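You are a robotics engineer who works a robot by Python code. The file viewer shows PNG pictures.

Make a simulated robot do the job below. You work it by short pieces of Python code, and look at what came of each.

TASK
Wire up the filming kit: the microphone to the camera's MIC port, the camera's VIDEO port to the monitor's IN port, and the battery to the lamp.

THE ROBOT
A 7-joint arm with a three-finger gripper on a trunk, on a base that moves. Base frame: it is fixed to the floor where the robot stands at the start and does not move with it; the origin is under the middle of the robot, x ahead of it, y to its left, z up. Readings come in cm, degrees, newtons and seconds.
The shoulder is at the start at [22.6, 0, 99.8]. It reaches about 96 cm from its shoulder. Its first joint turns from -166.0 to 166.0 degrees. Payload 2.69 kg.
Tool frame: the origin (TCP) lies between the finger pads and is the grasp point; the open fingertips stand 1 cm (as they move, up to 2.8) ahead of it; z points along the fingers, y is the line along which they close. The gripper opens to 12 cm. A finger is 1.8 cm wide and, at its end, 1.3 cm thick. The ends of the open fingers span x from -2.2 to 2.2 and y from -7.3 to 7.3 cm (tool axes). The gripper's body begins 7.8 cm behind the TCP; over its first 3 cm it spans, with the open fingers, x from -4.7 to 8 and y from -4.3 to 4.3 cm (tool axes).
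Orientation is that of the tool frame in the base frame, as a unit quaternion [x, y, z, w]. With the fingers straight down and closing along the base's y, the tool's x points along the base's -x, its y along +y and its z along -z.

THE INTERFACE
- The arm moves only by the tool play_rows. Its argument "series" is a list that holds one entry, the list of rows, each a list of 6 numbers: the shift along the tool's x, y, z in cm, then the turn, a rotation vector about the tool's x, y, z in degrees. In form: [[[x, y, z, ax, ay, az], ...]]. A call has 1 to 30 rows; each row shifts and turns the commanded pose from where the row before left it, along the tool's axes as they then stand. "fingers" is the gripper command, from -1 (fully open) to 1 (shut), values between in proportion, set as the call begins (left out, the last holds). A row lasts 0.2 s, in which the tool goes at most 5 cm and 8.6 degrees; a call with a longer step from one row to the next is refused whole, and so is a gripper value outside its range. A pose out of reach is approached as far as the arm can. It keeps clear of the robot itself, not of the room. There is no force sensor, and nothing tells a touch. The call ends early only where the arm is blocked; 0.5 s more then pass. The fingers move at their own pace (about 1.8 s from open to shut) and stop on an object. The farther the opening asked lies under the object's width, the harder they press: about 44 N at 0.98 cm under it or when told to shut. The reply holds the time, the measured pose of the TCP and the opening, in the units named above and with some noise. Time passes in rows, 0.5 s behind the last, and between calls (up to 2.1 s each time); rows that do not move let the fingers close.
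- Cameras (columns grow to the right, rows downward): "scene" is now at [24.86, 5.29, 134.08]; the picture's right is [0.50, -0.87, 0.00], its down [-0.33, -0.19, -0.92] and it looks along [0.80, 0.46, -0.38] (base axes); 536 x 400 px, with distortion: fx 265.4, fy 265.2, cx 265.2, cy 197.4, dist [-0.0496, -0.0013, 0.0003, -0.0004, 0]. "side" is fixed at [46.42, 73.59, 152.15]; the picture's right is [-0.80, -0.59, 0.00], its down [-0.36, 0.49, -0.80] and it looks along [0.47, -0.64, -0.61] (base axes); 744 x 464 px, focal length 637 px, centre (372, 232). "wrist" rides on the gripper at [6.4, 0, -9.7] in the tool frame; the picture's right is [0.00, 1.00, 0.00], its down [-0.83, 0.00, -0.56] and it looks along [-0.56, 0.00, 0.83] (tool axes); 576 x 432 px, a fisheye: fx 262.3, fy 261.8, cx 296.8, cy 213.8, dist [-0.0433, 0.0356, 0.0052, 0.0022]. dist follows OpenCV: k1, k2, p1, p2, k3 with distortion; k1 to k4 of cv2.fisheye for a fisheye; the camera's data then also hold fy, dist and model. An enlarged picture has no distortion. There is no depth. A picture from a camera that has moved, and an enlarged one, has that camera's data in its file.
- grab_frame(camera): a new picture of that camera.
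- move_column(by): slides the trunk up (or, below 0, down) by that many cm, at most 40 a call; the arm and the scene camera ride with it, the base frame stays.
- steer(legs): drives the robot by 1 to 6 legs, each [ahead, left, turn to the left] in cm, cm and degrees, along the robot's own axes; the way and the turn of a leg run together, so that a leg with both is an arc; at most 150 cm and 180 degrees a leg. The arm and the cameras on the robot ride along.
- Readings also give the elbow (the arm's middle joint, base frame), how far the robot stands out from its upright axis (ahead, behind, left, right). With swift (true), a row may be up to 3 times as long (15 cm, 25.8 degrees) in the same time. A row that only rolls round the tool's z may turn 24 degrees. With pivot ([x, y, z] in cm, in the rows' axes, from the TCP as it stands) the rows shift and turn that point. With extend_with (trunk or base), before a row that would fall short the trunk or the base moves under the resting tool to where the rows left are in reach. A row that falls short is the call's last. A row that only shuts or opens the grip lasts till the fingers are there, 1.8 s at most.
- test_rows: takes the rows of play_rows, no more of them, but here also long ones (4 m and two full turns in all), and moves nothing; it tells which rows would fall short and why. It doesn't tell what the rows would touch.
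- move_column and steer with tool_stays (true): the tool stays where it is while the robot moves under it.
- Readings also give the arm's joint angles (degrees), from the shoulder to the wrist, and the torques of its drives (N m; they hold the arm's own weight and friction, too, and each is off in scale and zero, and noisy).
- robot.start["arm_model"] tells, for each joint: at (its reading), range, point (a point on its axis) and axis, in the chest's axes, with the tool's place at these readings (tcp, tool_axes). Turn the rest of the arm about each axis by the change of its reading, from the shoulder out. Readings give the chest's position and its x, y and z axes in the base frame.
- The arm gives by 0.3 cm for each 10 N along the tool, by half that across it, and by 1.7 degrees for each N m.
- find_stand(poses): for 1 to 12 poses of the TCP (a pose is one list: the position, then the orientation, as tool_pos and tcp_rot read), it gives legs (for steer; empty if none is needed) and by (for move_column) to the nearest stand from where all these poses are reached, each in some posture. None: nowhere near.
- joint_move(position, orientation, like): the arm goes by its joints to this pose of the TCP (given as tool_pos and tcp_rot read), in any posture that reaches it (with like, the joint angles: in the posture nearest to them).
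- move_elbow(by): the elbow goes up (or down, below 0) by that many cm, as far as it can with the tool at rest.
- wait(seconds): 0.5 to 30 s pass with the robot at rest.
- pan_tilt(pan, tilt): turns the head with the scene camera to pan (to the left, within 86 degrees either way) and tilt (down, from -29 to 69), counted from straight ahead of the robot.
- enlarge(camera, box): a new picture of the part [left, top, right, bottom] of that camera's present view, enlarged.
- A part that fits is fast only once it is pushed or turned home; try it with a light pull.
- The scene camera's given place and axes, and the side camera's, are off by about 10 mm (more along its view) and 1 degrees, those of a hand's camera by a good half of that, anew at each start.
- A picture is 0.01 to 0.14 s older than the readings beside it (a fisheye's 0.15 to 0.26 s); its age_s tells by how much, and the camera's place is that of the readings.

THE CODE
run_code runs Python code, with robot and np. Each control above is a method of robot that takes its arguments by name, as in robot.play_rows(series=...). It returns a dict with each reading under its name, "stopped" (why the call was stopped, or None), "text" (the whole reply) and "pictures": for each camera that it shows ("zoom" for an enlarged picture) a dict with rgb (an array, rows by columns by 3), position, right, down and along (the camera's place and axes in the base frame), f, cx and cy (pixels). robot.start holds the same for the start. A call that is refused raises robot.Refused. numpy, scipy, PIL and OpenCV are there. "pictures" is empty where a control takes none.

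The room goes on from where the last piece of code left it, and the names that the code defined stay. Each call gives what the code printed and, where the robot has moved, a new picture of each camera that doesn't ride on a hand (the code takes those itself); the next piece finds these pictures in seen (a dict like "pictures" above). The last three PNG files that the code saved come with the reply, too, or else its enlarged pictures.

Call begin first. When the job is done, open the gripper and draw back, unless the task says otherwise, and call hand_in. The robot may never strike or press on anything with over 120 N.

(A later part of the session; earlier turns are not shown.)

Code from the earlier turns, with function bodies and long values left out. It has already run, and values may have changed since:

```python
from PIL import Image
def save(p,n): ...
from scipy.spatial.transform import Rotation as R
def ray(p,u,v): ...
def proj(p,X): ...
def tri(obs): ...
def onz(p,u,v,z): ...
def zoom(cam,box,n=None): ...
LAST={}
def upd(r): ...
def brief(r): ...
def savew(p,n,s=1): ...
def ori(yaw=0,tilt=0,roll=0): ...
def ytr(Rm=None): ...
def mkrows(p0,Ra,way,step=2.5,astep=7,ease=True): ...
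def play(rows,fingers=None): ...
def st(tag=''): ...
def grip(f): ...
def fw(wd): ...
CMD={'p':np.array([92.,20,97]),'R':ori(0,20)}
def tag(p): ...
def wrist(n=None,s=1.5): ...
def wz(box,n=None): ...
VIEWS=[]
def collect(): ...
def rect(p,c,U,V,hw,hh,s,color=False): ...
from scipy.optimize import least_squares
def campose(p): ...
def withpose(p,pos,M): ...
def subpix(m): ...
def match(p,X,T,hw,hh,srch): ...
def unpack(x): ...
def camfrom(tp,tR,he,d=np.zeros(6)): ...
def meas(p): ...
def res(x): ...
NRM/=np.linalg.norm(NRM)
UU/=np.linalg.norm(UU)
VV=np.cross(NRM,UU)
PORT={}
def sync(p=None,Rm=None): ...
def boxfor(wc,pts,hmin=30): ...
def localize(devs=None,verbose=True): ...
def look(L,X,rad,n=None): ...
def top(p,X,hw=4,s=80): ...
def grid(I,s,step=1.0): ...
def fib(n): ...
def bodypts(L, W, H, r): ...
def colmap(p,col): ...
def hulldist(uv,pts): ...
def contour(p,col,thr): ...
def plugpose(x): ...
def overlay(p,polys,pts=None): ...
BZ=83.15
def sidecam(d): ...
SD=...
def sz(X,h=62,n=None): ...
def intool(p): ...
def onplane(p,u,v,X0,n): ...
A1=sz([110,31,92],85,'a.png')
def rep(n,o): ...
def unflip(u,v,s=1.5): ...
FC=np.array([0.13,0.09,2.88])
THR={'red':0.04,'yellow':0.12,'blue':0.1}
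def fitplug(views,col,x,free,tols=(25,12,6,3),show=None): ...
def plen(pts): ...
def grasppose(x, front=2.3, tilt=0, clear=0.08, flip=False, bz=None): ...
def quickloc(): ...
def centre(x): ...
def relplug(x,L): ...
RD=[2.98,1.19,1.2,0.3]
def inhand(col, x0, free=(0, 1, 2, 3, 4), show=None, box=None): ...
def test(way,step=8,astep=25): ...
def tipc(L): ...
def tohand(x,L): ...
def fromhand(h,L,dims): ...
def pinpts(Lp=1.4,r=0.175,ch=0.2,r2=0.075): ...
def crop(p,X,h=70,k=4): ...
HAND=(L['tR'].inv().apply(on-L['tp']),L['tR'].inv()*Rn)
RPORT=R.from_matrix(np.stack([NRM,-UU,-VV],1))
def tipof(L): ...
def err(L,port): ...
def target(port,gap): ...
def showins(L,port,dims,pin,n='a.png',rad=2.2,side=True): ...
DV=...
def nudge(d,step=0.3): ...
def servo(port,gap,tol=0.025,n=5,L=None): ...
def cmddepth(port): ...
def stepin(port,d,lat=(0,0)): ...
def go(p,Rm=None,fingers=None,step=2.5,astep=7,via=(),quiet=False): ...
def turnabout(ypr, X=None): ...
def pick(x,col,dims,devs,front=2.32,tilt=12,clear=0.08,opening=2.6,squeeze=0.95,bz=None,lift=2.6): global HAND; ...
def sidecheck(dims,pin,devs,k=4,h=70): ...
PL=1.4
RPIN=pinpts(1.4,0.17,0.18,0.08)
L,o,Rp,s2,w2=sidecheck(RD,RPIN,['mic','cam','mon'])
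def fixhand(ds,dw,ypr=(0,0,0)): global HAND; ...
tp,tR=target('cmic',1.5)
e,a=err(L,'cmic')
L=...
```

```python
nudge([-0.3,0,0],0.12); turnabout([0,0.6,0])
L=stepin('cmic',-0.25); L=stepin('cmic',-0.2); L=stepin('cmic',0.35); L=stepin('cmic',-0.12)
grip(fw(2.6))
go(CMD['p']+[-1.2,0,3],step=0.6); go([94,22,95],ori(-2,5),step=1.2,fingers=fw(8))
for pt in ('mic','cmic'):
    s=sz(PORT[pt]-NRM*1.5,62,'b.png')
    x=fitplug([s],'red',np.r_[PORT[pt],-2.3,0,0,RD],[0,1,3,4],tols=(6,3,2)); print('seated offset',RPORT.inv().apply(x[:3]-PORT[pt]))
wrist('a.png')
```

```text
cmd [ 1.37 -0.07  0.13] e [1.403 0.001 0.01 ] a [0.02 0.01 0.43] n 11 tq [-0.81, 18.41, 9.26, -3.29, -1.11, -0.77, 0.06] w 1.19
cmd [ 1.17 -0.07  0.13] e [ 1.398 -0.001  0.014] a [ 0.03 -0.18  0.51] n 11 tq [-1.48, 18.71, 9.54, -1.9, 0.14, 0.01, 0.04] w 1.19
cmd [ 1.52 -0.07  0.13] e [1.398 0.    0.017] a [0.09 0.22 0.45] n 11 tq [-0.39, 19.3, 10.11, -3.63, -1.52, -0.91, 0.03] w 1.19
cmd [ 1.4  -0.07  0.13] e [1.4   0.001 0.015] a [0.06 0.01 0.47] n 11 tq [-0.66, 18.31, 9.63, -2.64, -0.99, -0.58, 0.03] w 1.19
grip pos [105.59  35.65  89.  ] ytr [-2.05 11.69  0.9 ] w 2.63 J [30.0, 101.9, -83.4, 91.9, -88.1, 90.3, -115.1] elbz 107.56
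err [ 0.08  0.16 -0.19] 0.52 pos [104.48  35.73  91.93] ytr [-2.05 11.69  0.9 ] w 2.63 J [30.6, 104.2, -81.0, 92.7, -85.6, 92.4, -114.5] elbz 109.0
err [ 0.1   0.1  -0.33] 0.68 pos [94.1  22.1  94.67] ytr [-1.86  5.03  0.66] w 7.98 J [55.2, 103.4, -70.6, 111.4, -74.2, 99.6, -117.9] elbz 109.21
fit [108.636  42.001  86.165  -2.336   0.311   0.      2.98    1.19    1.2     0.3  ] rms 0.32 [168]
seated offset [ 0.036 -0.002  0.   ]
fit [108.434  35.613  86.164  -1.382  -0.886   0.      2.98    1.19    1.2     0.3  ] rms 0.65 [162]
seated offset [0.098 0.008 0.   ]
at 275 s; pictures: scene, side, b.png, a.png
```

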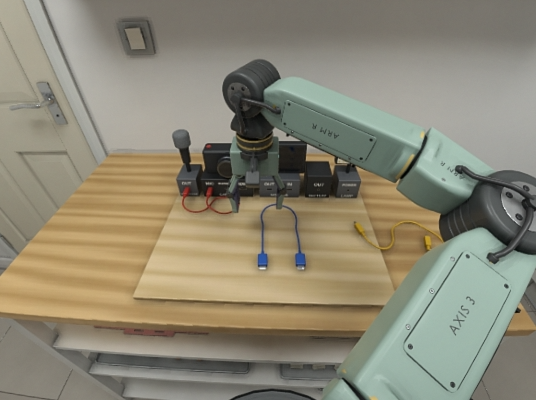

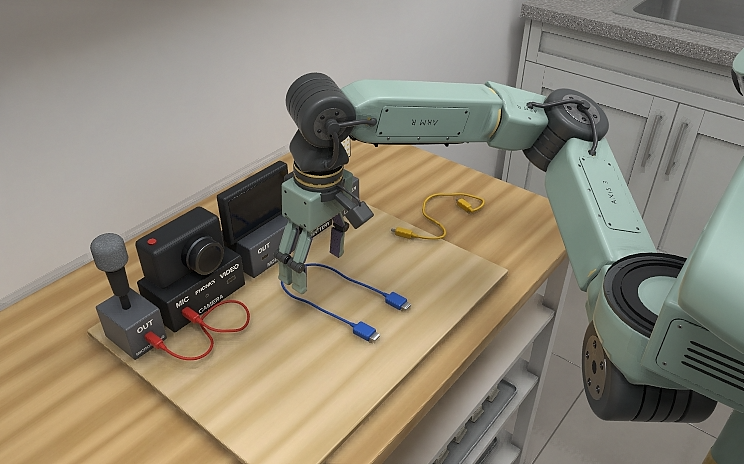

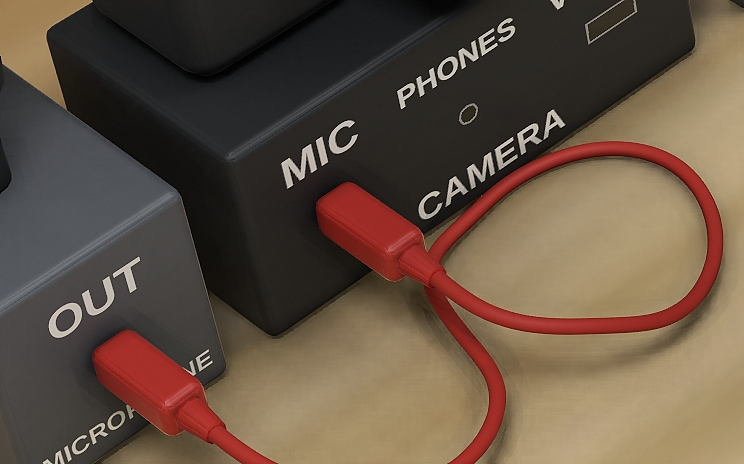

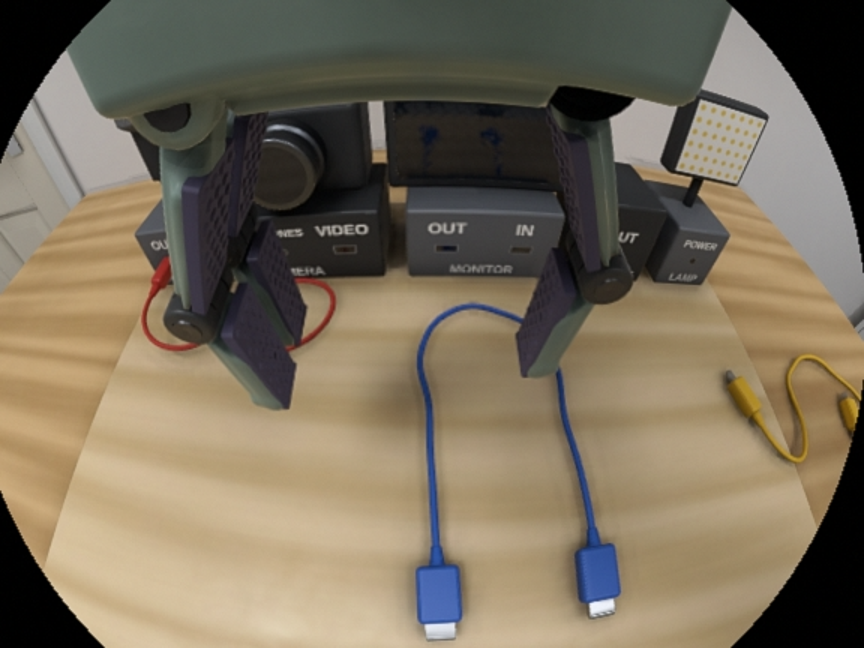

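```python
sync(LAST['p']*0.5+0.5*(CMD['p']+[0.05,0.1,-0.2]),ori(-1.9,5,0.5))
L1=localize(['cam','mon','bat'])
B1c=np.array([86.2,21.1,83.7]); B2c=np.array([86.2,13.1,83.7])
a1=look(L1,B1c,3.2); a2=look(L1,B2c,3.2); s1=sz(B1c,62); s2_=sz(B2c,62)
way=[([85,17,90.5],ori(0,20))]
if test(way): go(*way[0],step=1.2,fingers=-1)
L2=localize(['cam','mon','bat']); b1=look(L2,B1c,3.2,'a.png'); b2=look(L2,B2c,3.2,'b.png'); wrist('c.png')
```

```text
loc n 9 rms 0.05 d [ 0.06 -0.06 -0.02  0.02 -0.02 -0.02] tp [94.175 22.065 94.712] ytr [-1.83  4.94  0.62] tp-cmd [ 0.1  -0.04 -0.02]
every row is in reach
err [-0.18 -0.02  0.26] 0.43 pos [84.82 16.98 90.76] ytr [ 0.12 19.58 -0.02] w 12.01 J [76.9, 96.1, -65.2, 141.2, -84.7, 92.5, -114.2] elbz 105.11
loc n 17 rms 0.21 d [ 0.04  0.01 -0.01 -0.02 -0.03  0.16] tp [85.033 16.839 90.637] ytr [ 0.42 19.45 -0.01] tp-cmd [ 0.03 -0.16  0.14]
at 279 s; pictures: scene, side, a.png, b.png, c.png
```

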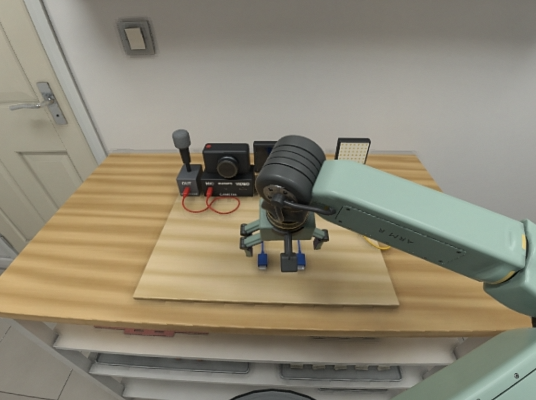

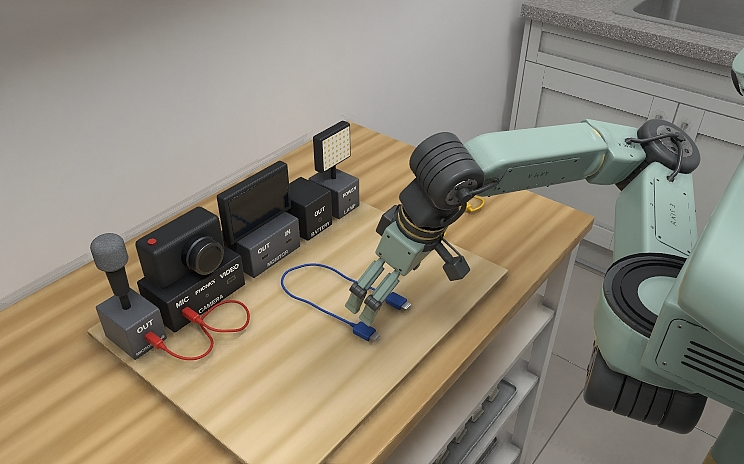

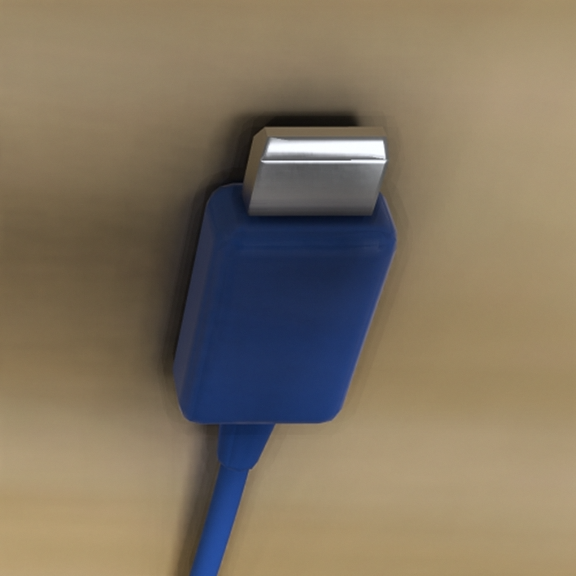

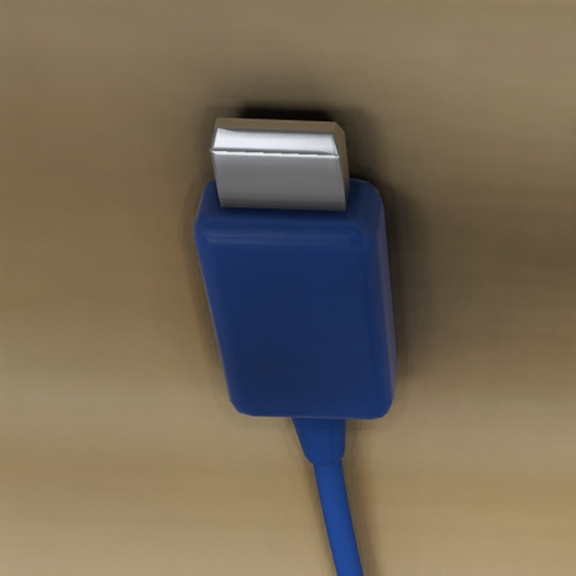

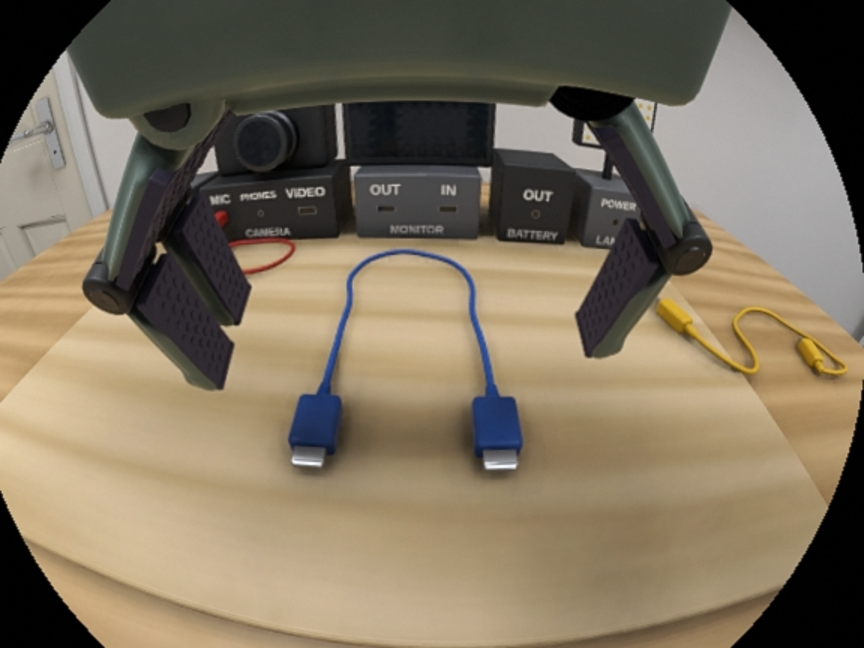

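```python
print([np.round(colmap(b1,'blue')[y,x],2) for x,y in [(280,320),(195,320),(100,320),(160,330)]])
THR['blue']=0.03
BL1=fitplug([a1,s1,b1],'blue',np.r_[84.7,21.1,83.7,180,0,0,3,2,1.1,.3],range(10),tols=(50,25,12,6,3,2),show='a.png')
BL2=fitplug([a2,s2_,b2],'blue',np.r_[84.7,13.1,83.7,180,0,0,3,2,1.1,.3],range(10),tols=(50,25,12,6,3,2),show='b.png')
```

```text
[np.float32(0.32), np.float32(0.14), np.float32(-0.15), np.float32(-0.09)]
fit [ 84.614  21.207  83.635 180.452   1.134   5.251   3.117   2.105   1.39    0.414] rms 0.76 [394, 104, 299]
fit [ 84.861  13.288  84.1   171.105 -17.239   6.658   3.708   1.743  -0.127  -0.247] rms 0.88 [256, 52, 255]
at 279 s; pictures: a.png, b.png
```

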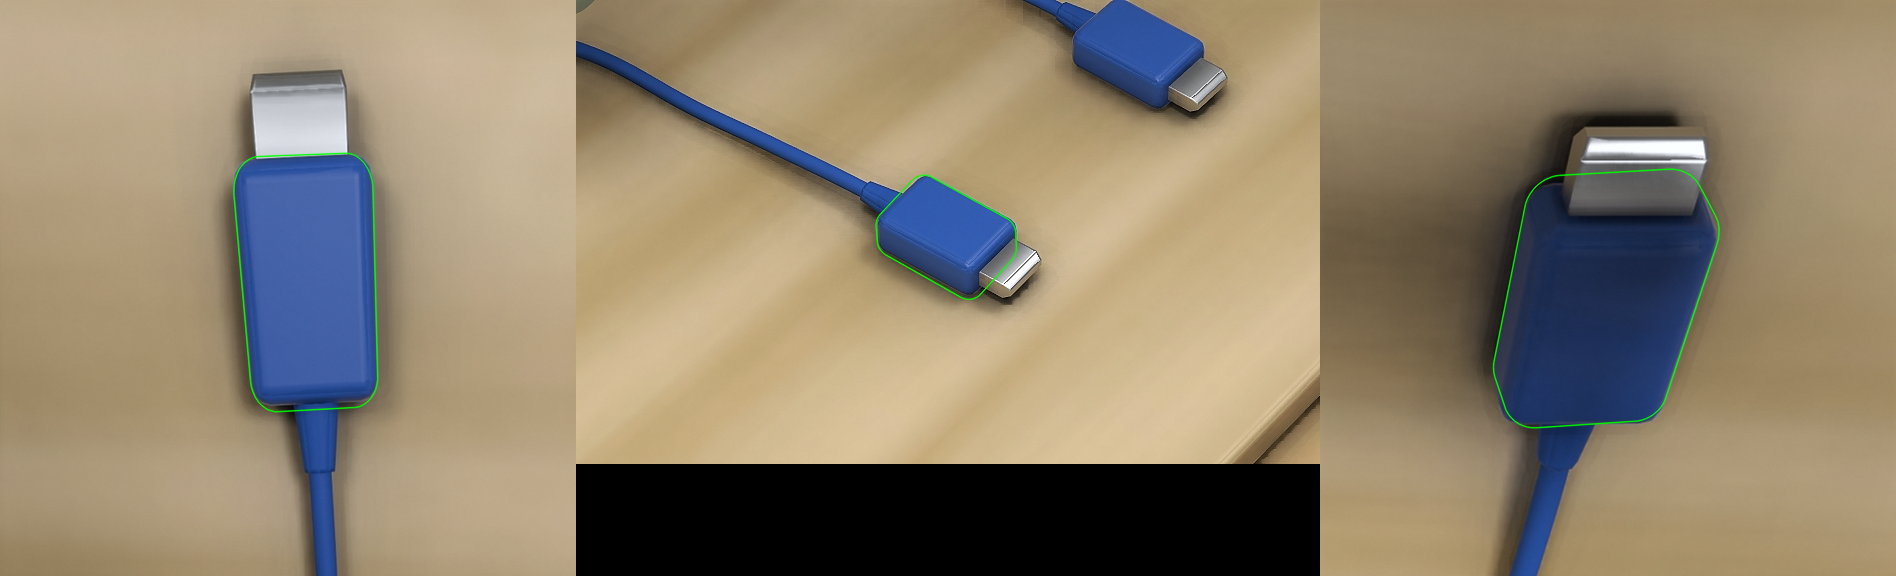

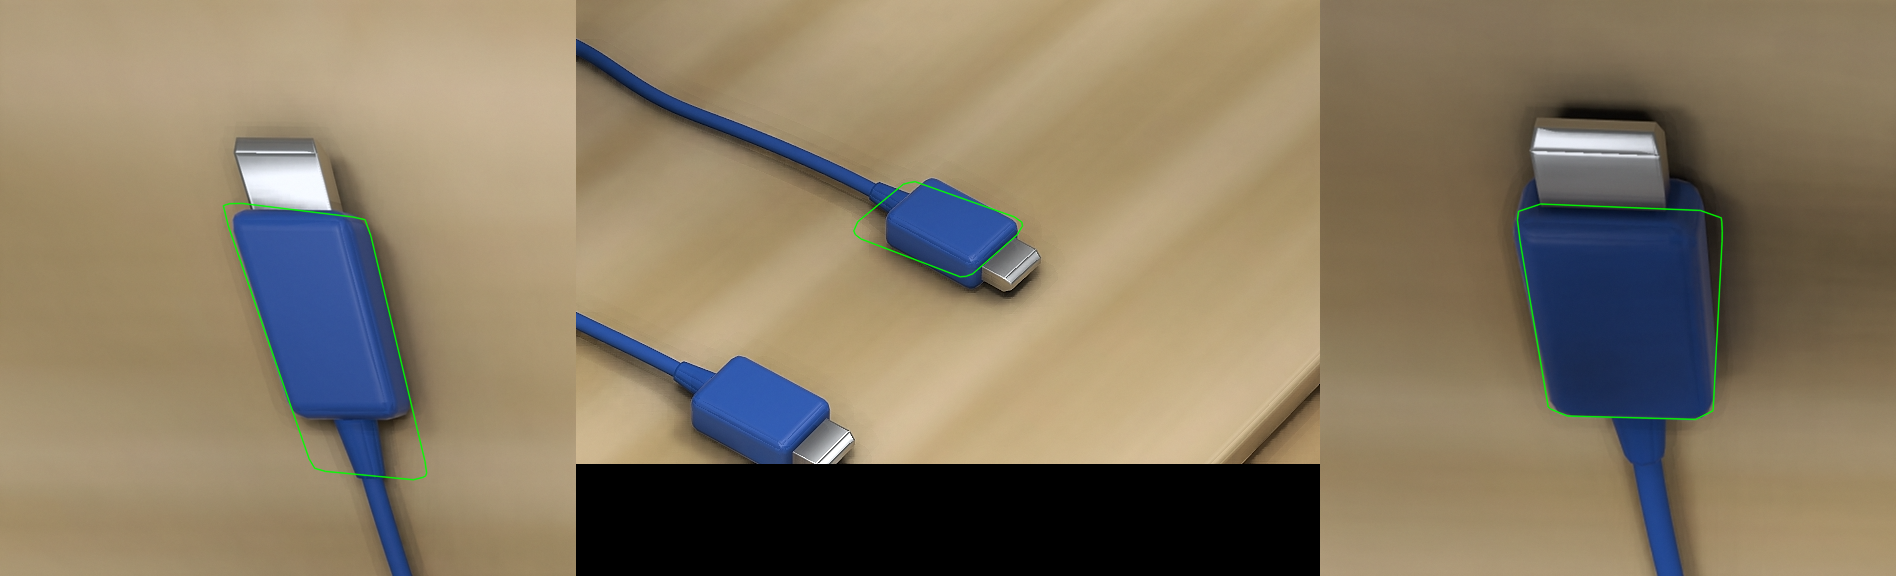

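```python
BD=[3.0,2.1,1.1,0.28]
views=[(a1,21.1),(s1,21.1),(b1,21.1),(a2,13.1),(s2_,13.1),(b2,13.1)]
xs=[fitplug([p],'blue',np.r_[84.7,y,83.7,180,0,0,BD],[0,1,3],tols=(25,12,6,3)) for p,y in views]
CS=[contour(p,'blue',0.03) for p,_ in views]
y=np.r_[BD,np.array([x[[0,1,3]] for x in xs]).ravel()]
def mk(y,i): return np.r_[y[4+3*i:6+3*i],BZ+y[2]/2,y[6+3*i],0,0,y[:4]]
def hd(x,p,c): o,Rp=plugpose(x); return hulldist(proj(p,o+Rp.apply(bodypts(*x[6:]))),c)
for tol in (6,3,2):
    sel=[c[np.abs(hd(mk(y,i),views[i][0],c))<tol] for i,c in enumerate(CS)]
    s=least_squares(lambda y:np.concatenate([hd(mk(y,i),views[i][0],c) for i,c in enumerate(sel)]),y,loss='cauchy'); y=s.x; print(y[:4],s.fun.std())
print(y[4:].reshape(-1,3)); BD=list(y[:4]); BL1=mk(y,1); BL2=mk(y,4)
def hdmipts(Lp=1.0,W=1.4,H=0.45,ch=0.2,c2=0.1):
    return np.array([[x,sy*(W/2-k*c2*0.5),sz_*(H/2-k*c2)] for x,k in((0,0),(Lp-ch,0),(Lp,1)) for sy in(-1,1) for sz_ in(-1,1)])
BPIN=hdmipts()
ims=[]
for i in (0,2,5):
    o,Rp=plugpose(mk(y,i)); ims.append(overlay(views[i][0],[o+Rp.apply(bodypts(*BD)),o+Rp.apply(BPIN)],proj(views[i][0],o+Rp.apply(BPIN))))
Image.fromarray(np.hstack(ims)).save('a.png')
```

```text
fit [ 84.617  21.236  83.7   180.372   0.      0.      3.      2.1     1.1     0.28 ] rms 0.65 [439]
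fit [ 84.685  21.165  83.7   180.314   0.      0.      3.      2.1     1.1     0.28 ] rms 0.72 [181]
fit [ 84.75   21.187  83.7   180.884   0.      0.      3.      2.1     1.1     0.28 ] rms 0.81 [369]
fit [ 84.566  13.156  83.7   177.919   0.      0.      3.      2.1     1.1     0.28 ] rms 0.77 [388]
fit [ 84.636  13.114  83.7   177.884   0.      0.      3.      2.1     1.1     0.28 ] rms 0.70 [172]
fit [ 84.708  13.096  83.7   177.856   0.      0.      3.      2.1     1.1     0.28 ] rms 0.75 [387]
[3.007 2.093 1.232 0.336] 0.9524869278470417
[3.007 2.092 1.236 0.337] 0.5016577801871738
[3.006 2.092 1.236 0.336] 0.44249680383771084
[[ 84.622  21.238 180.377]
 [ 84.637  21.215 180.442]
 [ 84.654  21.16  180.703]
 [ 84.57   13.19  177.877]
 [ 84.588  13.174 177.955]
 [ 84.619  13.115 177.833]]
at 279 s; pictures: a.png
```

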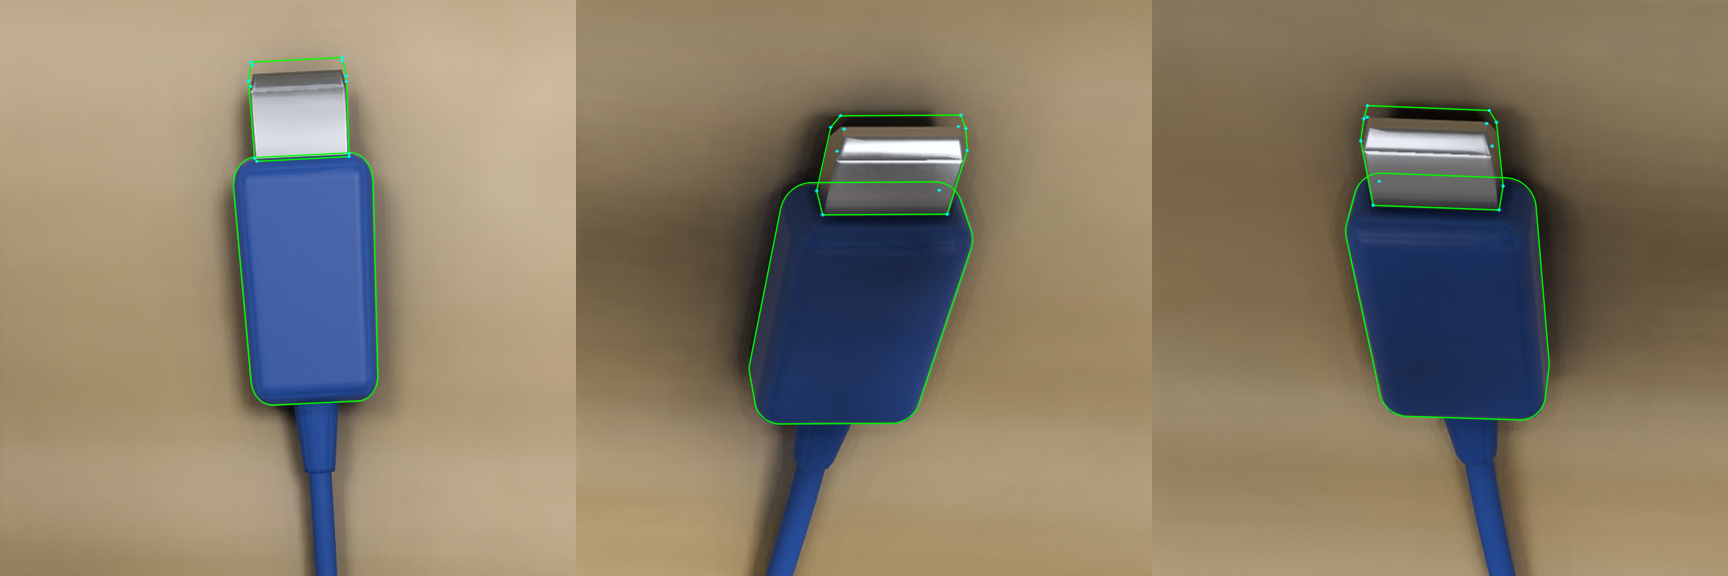

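```python
BD=[3.0,2.1,1.22,0.33]; BPIN=hdmipts(0.9,1.39,0.45,0.18,0.11)
# lens front circle overlay check
def circ(c,r): 
    a=np.linspace(0,2*np.pi,60); return c+r*(np.cos(a)[:,None]*UU+np.sin(a)[:,None]*VV)
LC=np.array([107.365,30.145,92.894]); lz=VIEWS[1]['zc']['cam']
i1=overlay(A1,[circ(LC,2.3)]); i2=overlay(lz,[circ(LC,2.3)])
Image.fromarray(np.hstack([np.pad(i1,((0,112),(0,0),(0,0))),i2])).save('a.png')
BL2[3]-=360
gp,gR=grasppose(BL2,front=2.42,tilt=13,clear=0.08); print(gp)
way=[([89,14,94],ori(0,0)),([89,14,94],ori(-90,0)),([89,14,94],ori(-170,5)),(gp+[0,0,4],gR)]
if test(way+[(gp,gR)]): go(way[-1][0],way[-1][1],via=way[:-1],step=1.5,astep=8,fingers=fw(3.6))
L=quickloc(); p=look(L,centre(BL2),3)
x=fitplug([p],'blue',np.r_[BL2[:2],BZ+.61,BL2[3],0,0,BD],[0,1,3],show='b.png'); print(relplug(x,L))
```

```text
[87.531 13.159 86.56 ]
every row is in reach
err [ 0.07 -0.19  0.17] 0.45 pos [87.6  12.97 90.73] ytr [178.04  13.44   0.  ] w 3.59 J [68.4, 110.5, -82.4, 112.1, -58.4, 98.2, 47.7] elbz 112.97
fit [  84.647   13.001   83.76  -182.22     0.       0.       3.       2.1      1.22     0.33 ] rms 0.73 [454]
(array([-1.443,  0.005,  4.651]), array([ 0.03 , 13.266,  0.421]))
at 287 s; pictures: scene, side, a.png, b.png
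```

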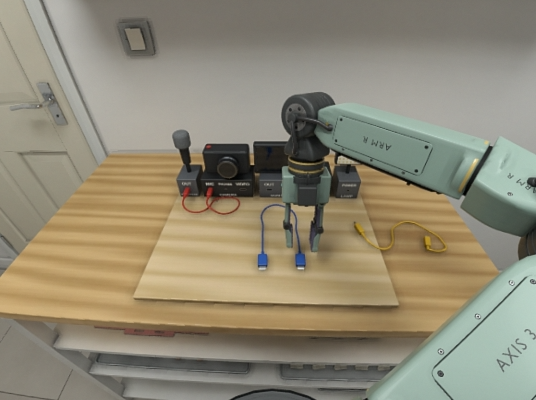

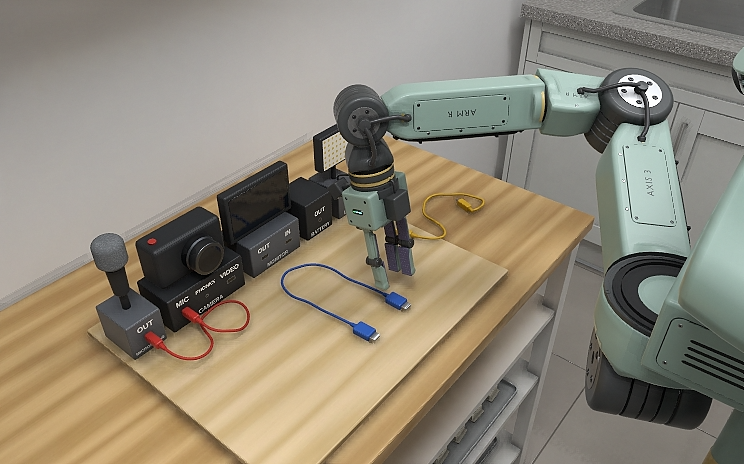

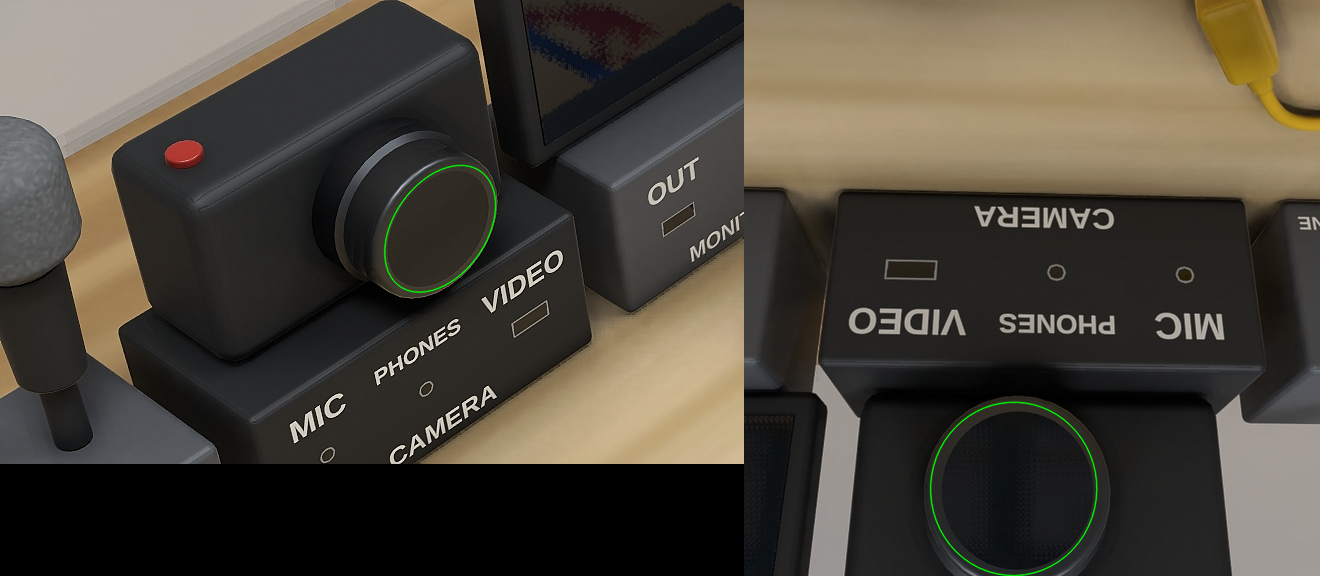

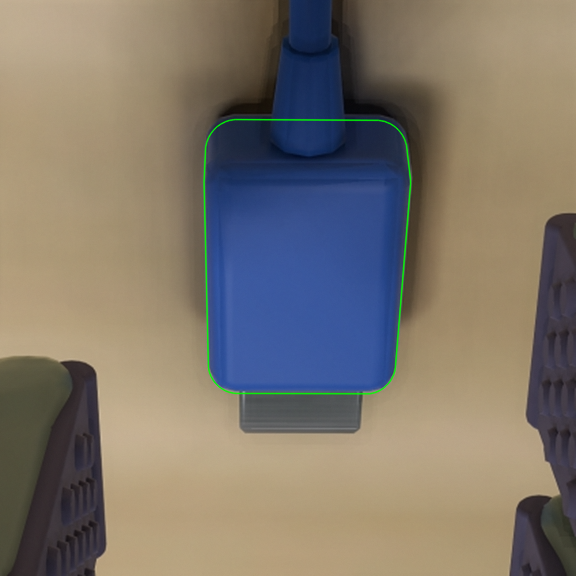

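```python
def relstep(x,col,dims,front,tilt,clear=0.08,above=0.0):
    L=quickloc(); p=look(L,centre(x),3)
    xa=fitplug([p],col,np.r_[x[:2],BZ+dims[2]/2,x[3],0,0,dims],[0,1,3],tols=(15,6,3))
    xb=fitplug([p],col,xa,[0,1,2,3],tols=(4,2))
    xm=(xa+xb)/2
    gp,gR=grasppose(xm,front=front,tilt=tilt,clear=clear,bz=xm[2]-dims[2]/2); d=gp+gR.apply(FC)-tipc(L); print('to go',d,'yaw diff',(xm[3]-ytr(L['tR'])[0]+180)%360-180)
    return d+[0,0,above],xa,L
go(CMD['p']+[0,0,-3.3],step=0.7)
d,x,L=relstep(x,'blue',BD,2.42,13,above=0.15); go(CMD['p']+d,step=0.3)
d,x,L=relstep(x,'blue',BD,2.42,13); go(CMD['p']+d*[.8,.8,1],step=0.3)
d,x,L=relstep(x,'blue',BD,2.42,13); s=sz(centre(x),62,'a.png')
```

```text
err [ 0.04 -0.06  0.17] 0.34 pos [87.57 13.1  87.43] ytr [178.04  13.33  -0.  ] w 3.59 J [68.1, 108.4, -85.6, 114.1, -61.5, 95.4, 48.4] elbz 111.46
fit [  84.693   12.988   83.76  -182.222    0.       0.       3.       2.1      1.22     0.33 ] rms 1.19 [504]
fit [  84.63    12.986   83.676 -182.134    0.       0.       3.       2.1      1.22     0.33 ] rms 0.83 [409]
to go [ 0.094 -0.127 -0.924] yaw diff -0.4053521232293633
err [-0.08 -0.11  0.29] 0.34 pos [87.54 12.92 86.78] ytr [178.04  13.33  -0.  ] w 3.59 J [68.1, 107.8, -86.5, 114.2, -62.4, 94.8, 48.2] elbz 110.92
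fit [  84.588   13.019   83.76  -182.213    0.       0.       3.       2.1      1.22     0.33 ] rms 0.83 [441]
fit [  84.524   13.019   83.707 -182.215    0.       0.       3.       2.1      1.22     0.33 ] rms 0.52 [413]
to go [-0.115  0.044 -0.155] yaw diff -0.43316412157594186
err [-0.   -0.13  0.43] 0.25 pos [87.53 12.94 86.76] ytr [178.14  13.1    0.1 ] w 3.59 J [68.1, 107.8, -86.5, 114.3, -62.6, 94.7, 48.3] elbz 110.92
fit [  84.551   13.098   83.76  -182.245    0.       0.       3.       2.1      1.22     0.33 ] rms 0.70 [440]
fit [  84.507   13.098   83.722 -182.248    0.       0.       3.       2.1      1.22     0.33 ] rms 0.56 [427]
to go [-0.101  0.047 -0.127] yaw diff -0.431539693609011
at 291 s; pictures: scene, side, a.png
```

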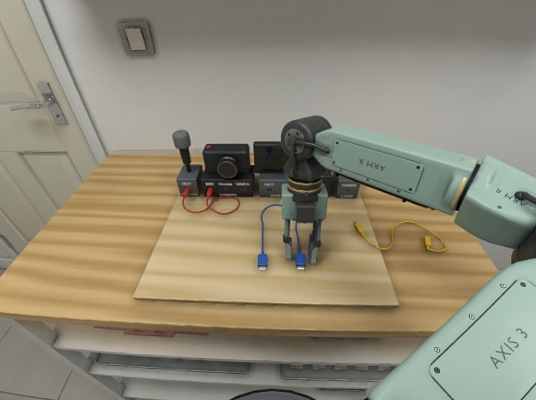

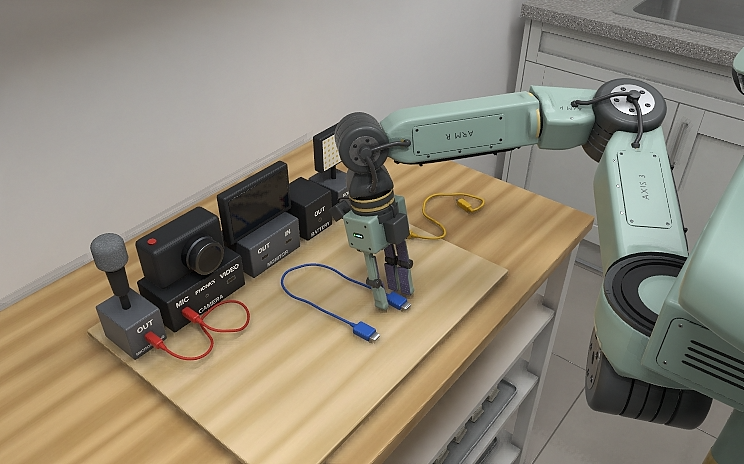

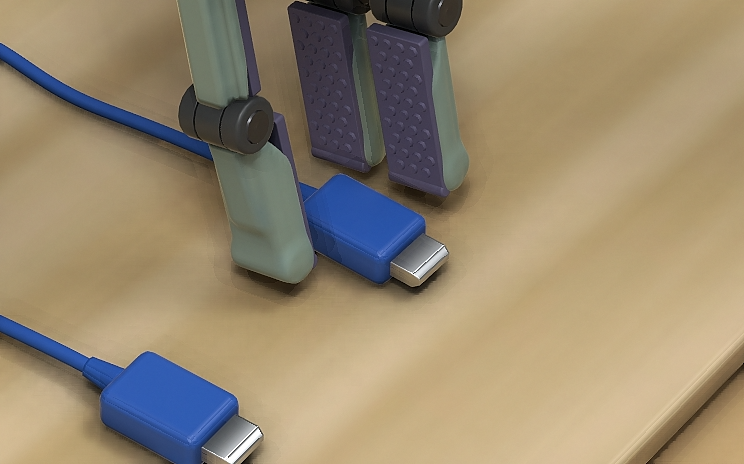

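```python
print(LAST['r']['joint torques'])
go(CMD['p']+[-0.02,0.04,0.15],step=0.3); print(LAST['r']['joint torques'])
HB2=[228,145,358,275]
a=wz(HB2)
grip(fw(2.4)); grip(fw(1.15)); grip(fw(1.15)); print(LAST['r']['joint torques'])
Lg=quickloc(); b=withpose(wz(HB2),*Lg['cam'])
x1=fitplug([b],'blue',np.r_[x[:2],BZ+.61,x[3],0,0,BD],[0,1,3],tols=(12,6,3)); print(relplug(x1,Lg))
x2=fitplug([b],'blue',x1,[0,1,2,3],tols=(4,2))
HAND=tohand(x1,Lg); o,Rp=plugpose(x1)
go(CMD['p']+[0,0,3],step=0.5); robot.wait(seconds=.5); c=wz(HB2)
Image.fromarray(np.hstack([a['rgb'],overlay(b,[o+Rp.apply(bodypts(*BD)),o+Rp.apply(BPIN)]),c['rgb']]).astype(np.uint8)).save('a.png')
HREF=c
```

```text
[-0.25, 13.68, 6.72, -2.44, 0.33, 0.5, 0.12]
err [ 0.11 -0.13  0.2 ] 0.37 pos [87.62 12.98 86.68] ytr [178.13  13.21   0.22] w 3.66 J [68.0, 107.9, -86.4, 114.3, -62.5, 94.7, 48.4] elbz 111.21
[-0.83, 14.37, 8.18, -3.34, 0.29, 0.27, 0.09]
grip pos [87.62 13.   86.66] ytr [178.12  13.21   0.33] w 2.42 J [68.0, 107.9, -86.5, 114.4, -62.5, 94.7, 48.5] elbz 111.3
grip pos [87.62 13.   86.66] ytr [178.13  13.21   0.22] w 2.1 J [68.0, 107.9, -86.5, 114.4, -62.5, 94.7, 48.5] elbz 111.3
grip pos [87.62 13.   86.66] ytr [178.13  13.21   0.22] w 2.1 J [68.0, 107.9, -86.5, 114.4, -62.5, 94.7, 48.5] elbz 111.3
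[-0.59, 14.51, 8.61, -3.31, 0.13, 0.31, 0.07]
fit [  84.618   13.092   83.76  -182.279    0.       0.       3.       2.1      1.22     0.33 ] rms 1.06 [212]
(array([-2.376, -0.055,  0.644]), array([ 0.263, 13.154,  0.576]))
fit [  84.813   13.06    83.985 -181.021    0.       0.       3.       2.1      1.22     0.33 ] rms 0.77 [253]
err [-0.08 -0.12 -0.04] 0.41 pos [87.43 12.99 89.44] ytr [178.12  13.09   0.33] w 2.1 J [68.5, 109.9, -83.5, 113.1, -59.7, 97.0, 47.9] elbz 112.59
at 296 s; pictures: scene, side, a.png
```

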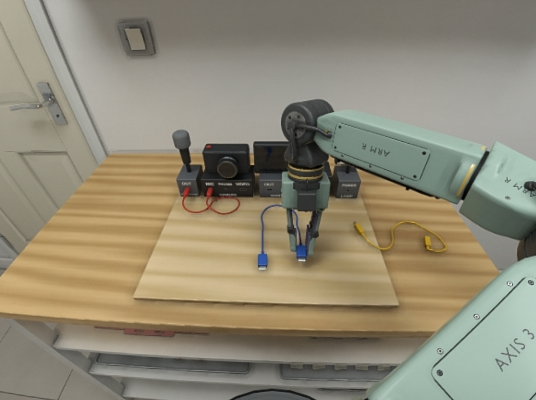

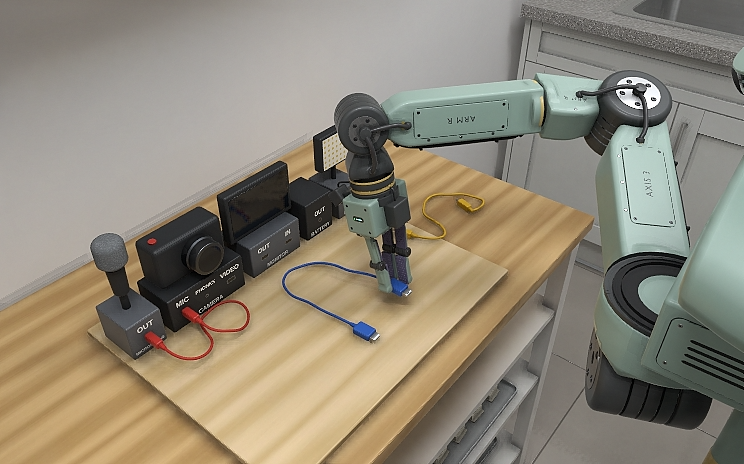

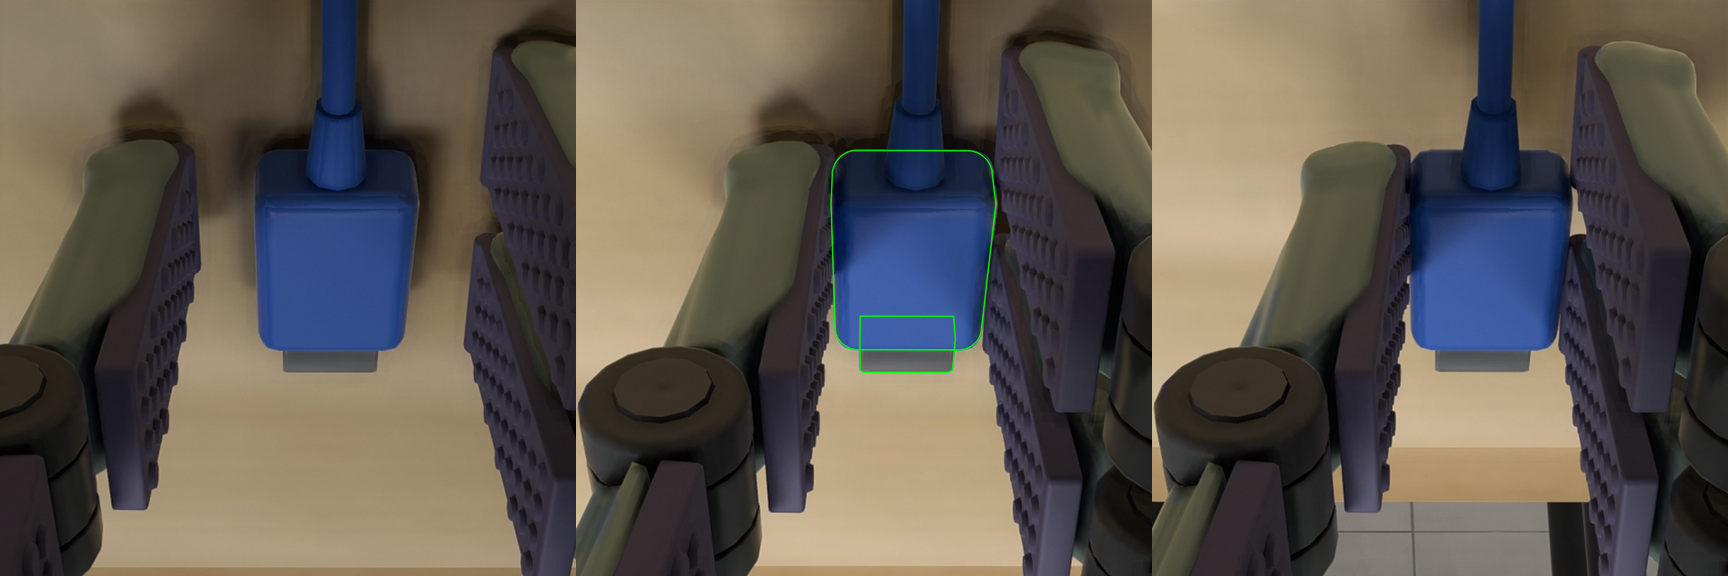

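```python
way=[([91,14,97],ori(-170,5)),([92,16,103],ori(-100,0)),([93,18,108],ori(-30,12)),([96,20,118],ori(0,35)),([97,22,129],ori(5,50))]
if test(way): go(way[-1][0],way[-1][1],via=way[:-1],step=0.9,astep=6)
upd(robot.wait(seconds=2)); c=wz(HB2); Image.fromarray(np.hstack([HREF['rgb'],c['rgb']]).astype(np.uint8)).save('a.png')
```

```text
every row is in reach
err [ 0.18 -0.06  0.09] 0.52 pos [ 97.18  21.94 129.09] ytr [ 5.08 49.48 -0.07] w 2.1 J [55.9, 119.8, -39.4, 95.4, -89.2, 99.0, -133.8] elbz 120.25
at 311 s; pictures: scene, side, a.png
```

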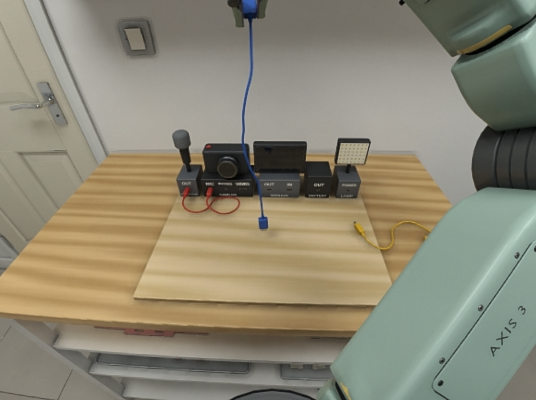

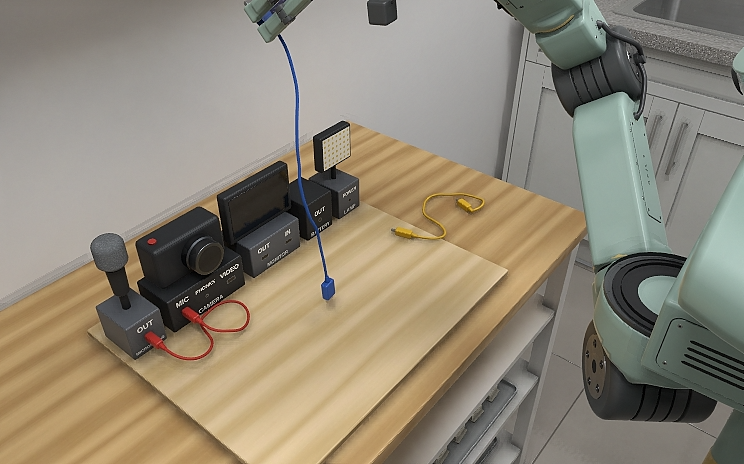

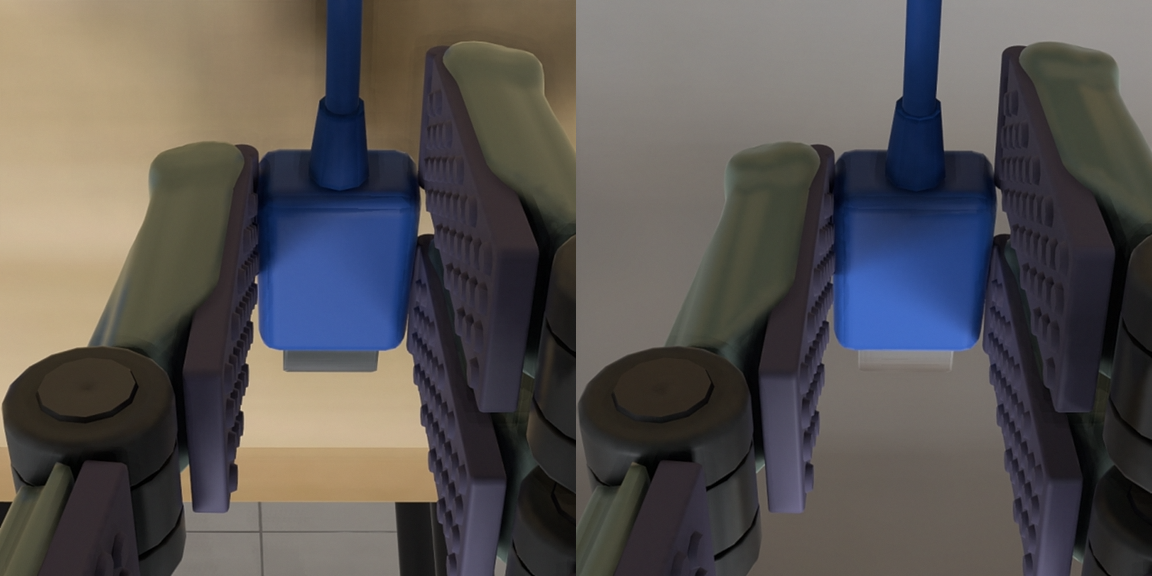

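```python
sc2=seen['scene']; sd2=withpose(seen['side'],*sidecam(SD))
T,e=tri([(sc2,264,231),(sd2,328,302)]); print(T,e)
p0=CMD['p']+[100.5-T[0],15.5-T[1],0]
way=[(p0,ori(0,50)),(p0+[-1,0,-(T[2]-BZ)],ori(0,48)),(p0+[-8,1,-(T[2]-BZ)-5],ori(0,40)),([87,19,113],ori(0,25))]
if test(way): go(way[-1][0],way[-1][1],via=way[:-1],step=0.7,astep=6)
zoom('side',[250,200,430,360],'a.png')
```

```text
[94.262 20.106 84.766] [0.51, 0.51]
every row is in reach
err [ 0.22 -0.1   0.23] 0.56 pos [ 87.22  18.9  113.23] ytr [ 0.05 24.49 -0.25] w 2.1 J [66.1, 111.7, -42.0, 115.2, -69.2, 107.9, -118.7] elbz 115.52
at 323 s; pictures: scene, side, a.png
```

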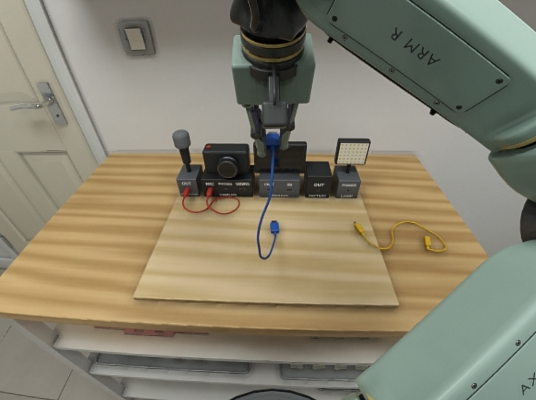

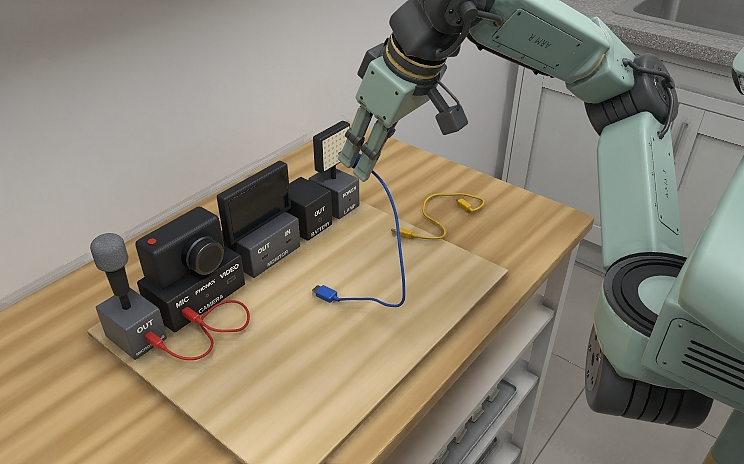

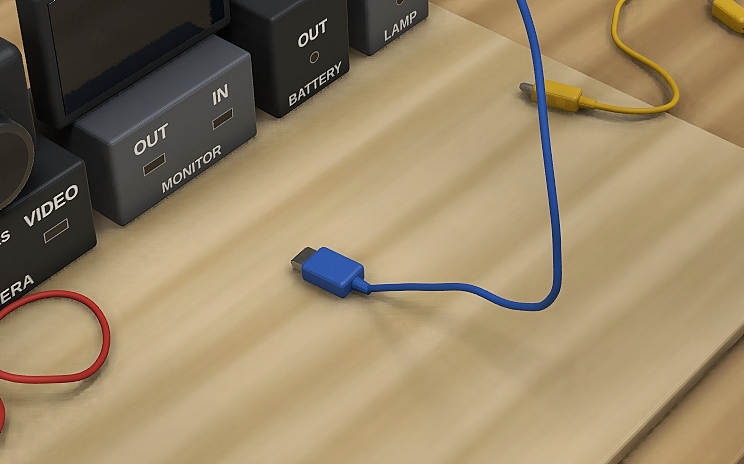

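```python
PL=0.9
way=[([88,24,102],ori(0,15)),([95,26.5,93],ori(0,13)),([98,27,90.5],ori(25,13))]
if test(way): go(way[-1][0],way[-1][1],via=way[:-1],step=0.7,astep=5)
HB=HB2
L,o,Rp,s2,w2=sidecheck(BD,BPIN,['mic','cam','mon','bat'],k=3,h=95); wrist('b.png')
```

```text
every row is in reach
err [ 0.04 -0.16  0.11] 0.88 pos [98.04 26.84 90.61] ytr [24.84 12.14  0.15] w 2.1 J [49.9, 97.7, -74.4, 111.7, -84.5, 91.9, -141.4] elbz 105.74
loc n 9 rms 0.05 d [ 0.01  0.07 -0.03  0.05 -0.04 -0.01] tp [98.032 26.881 90.493] ytr [24.86 12.21  0.1 ] tp-cmd [ 0.03 -0.12 -0.01]
[100.683  28.155  87.524  24.277   0.939  -0.112   3.      2.1     1.22    0.33 ]
at 332 s; pictures: scene, side, a.png, b.png
```

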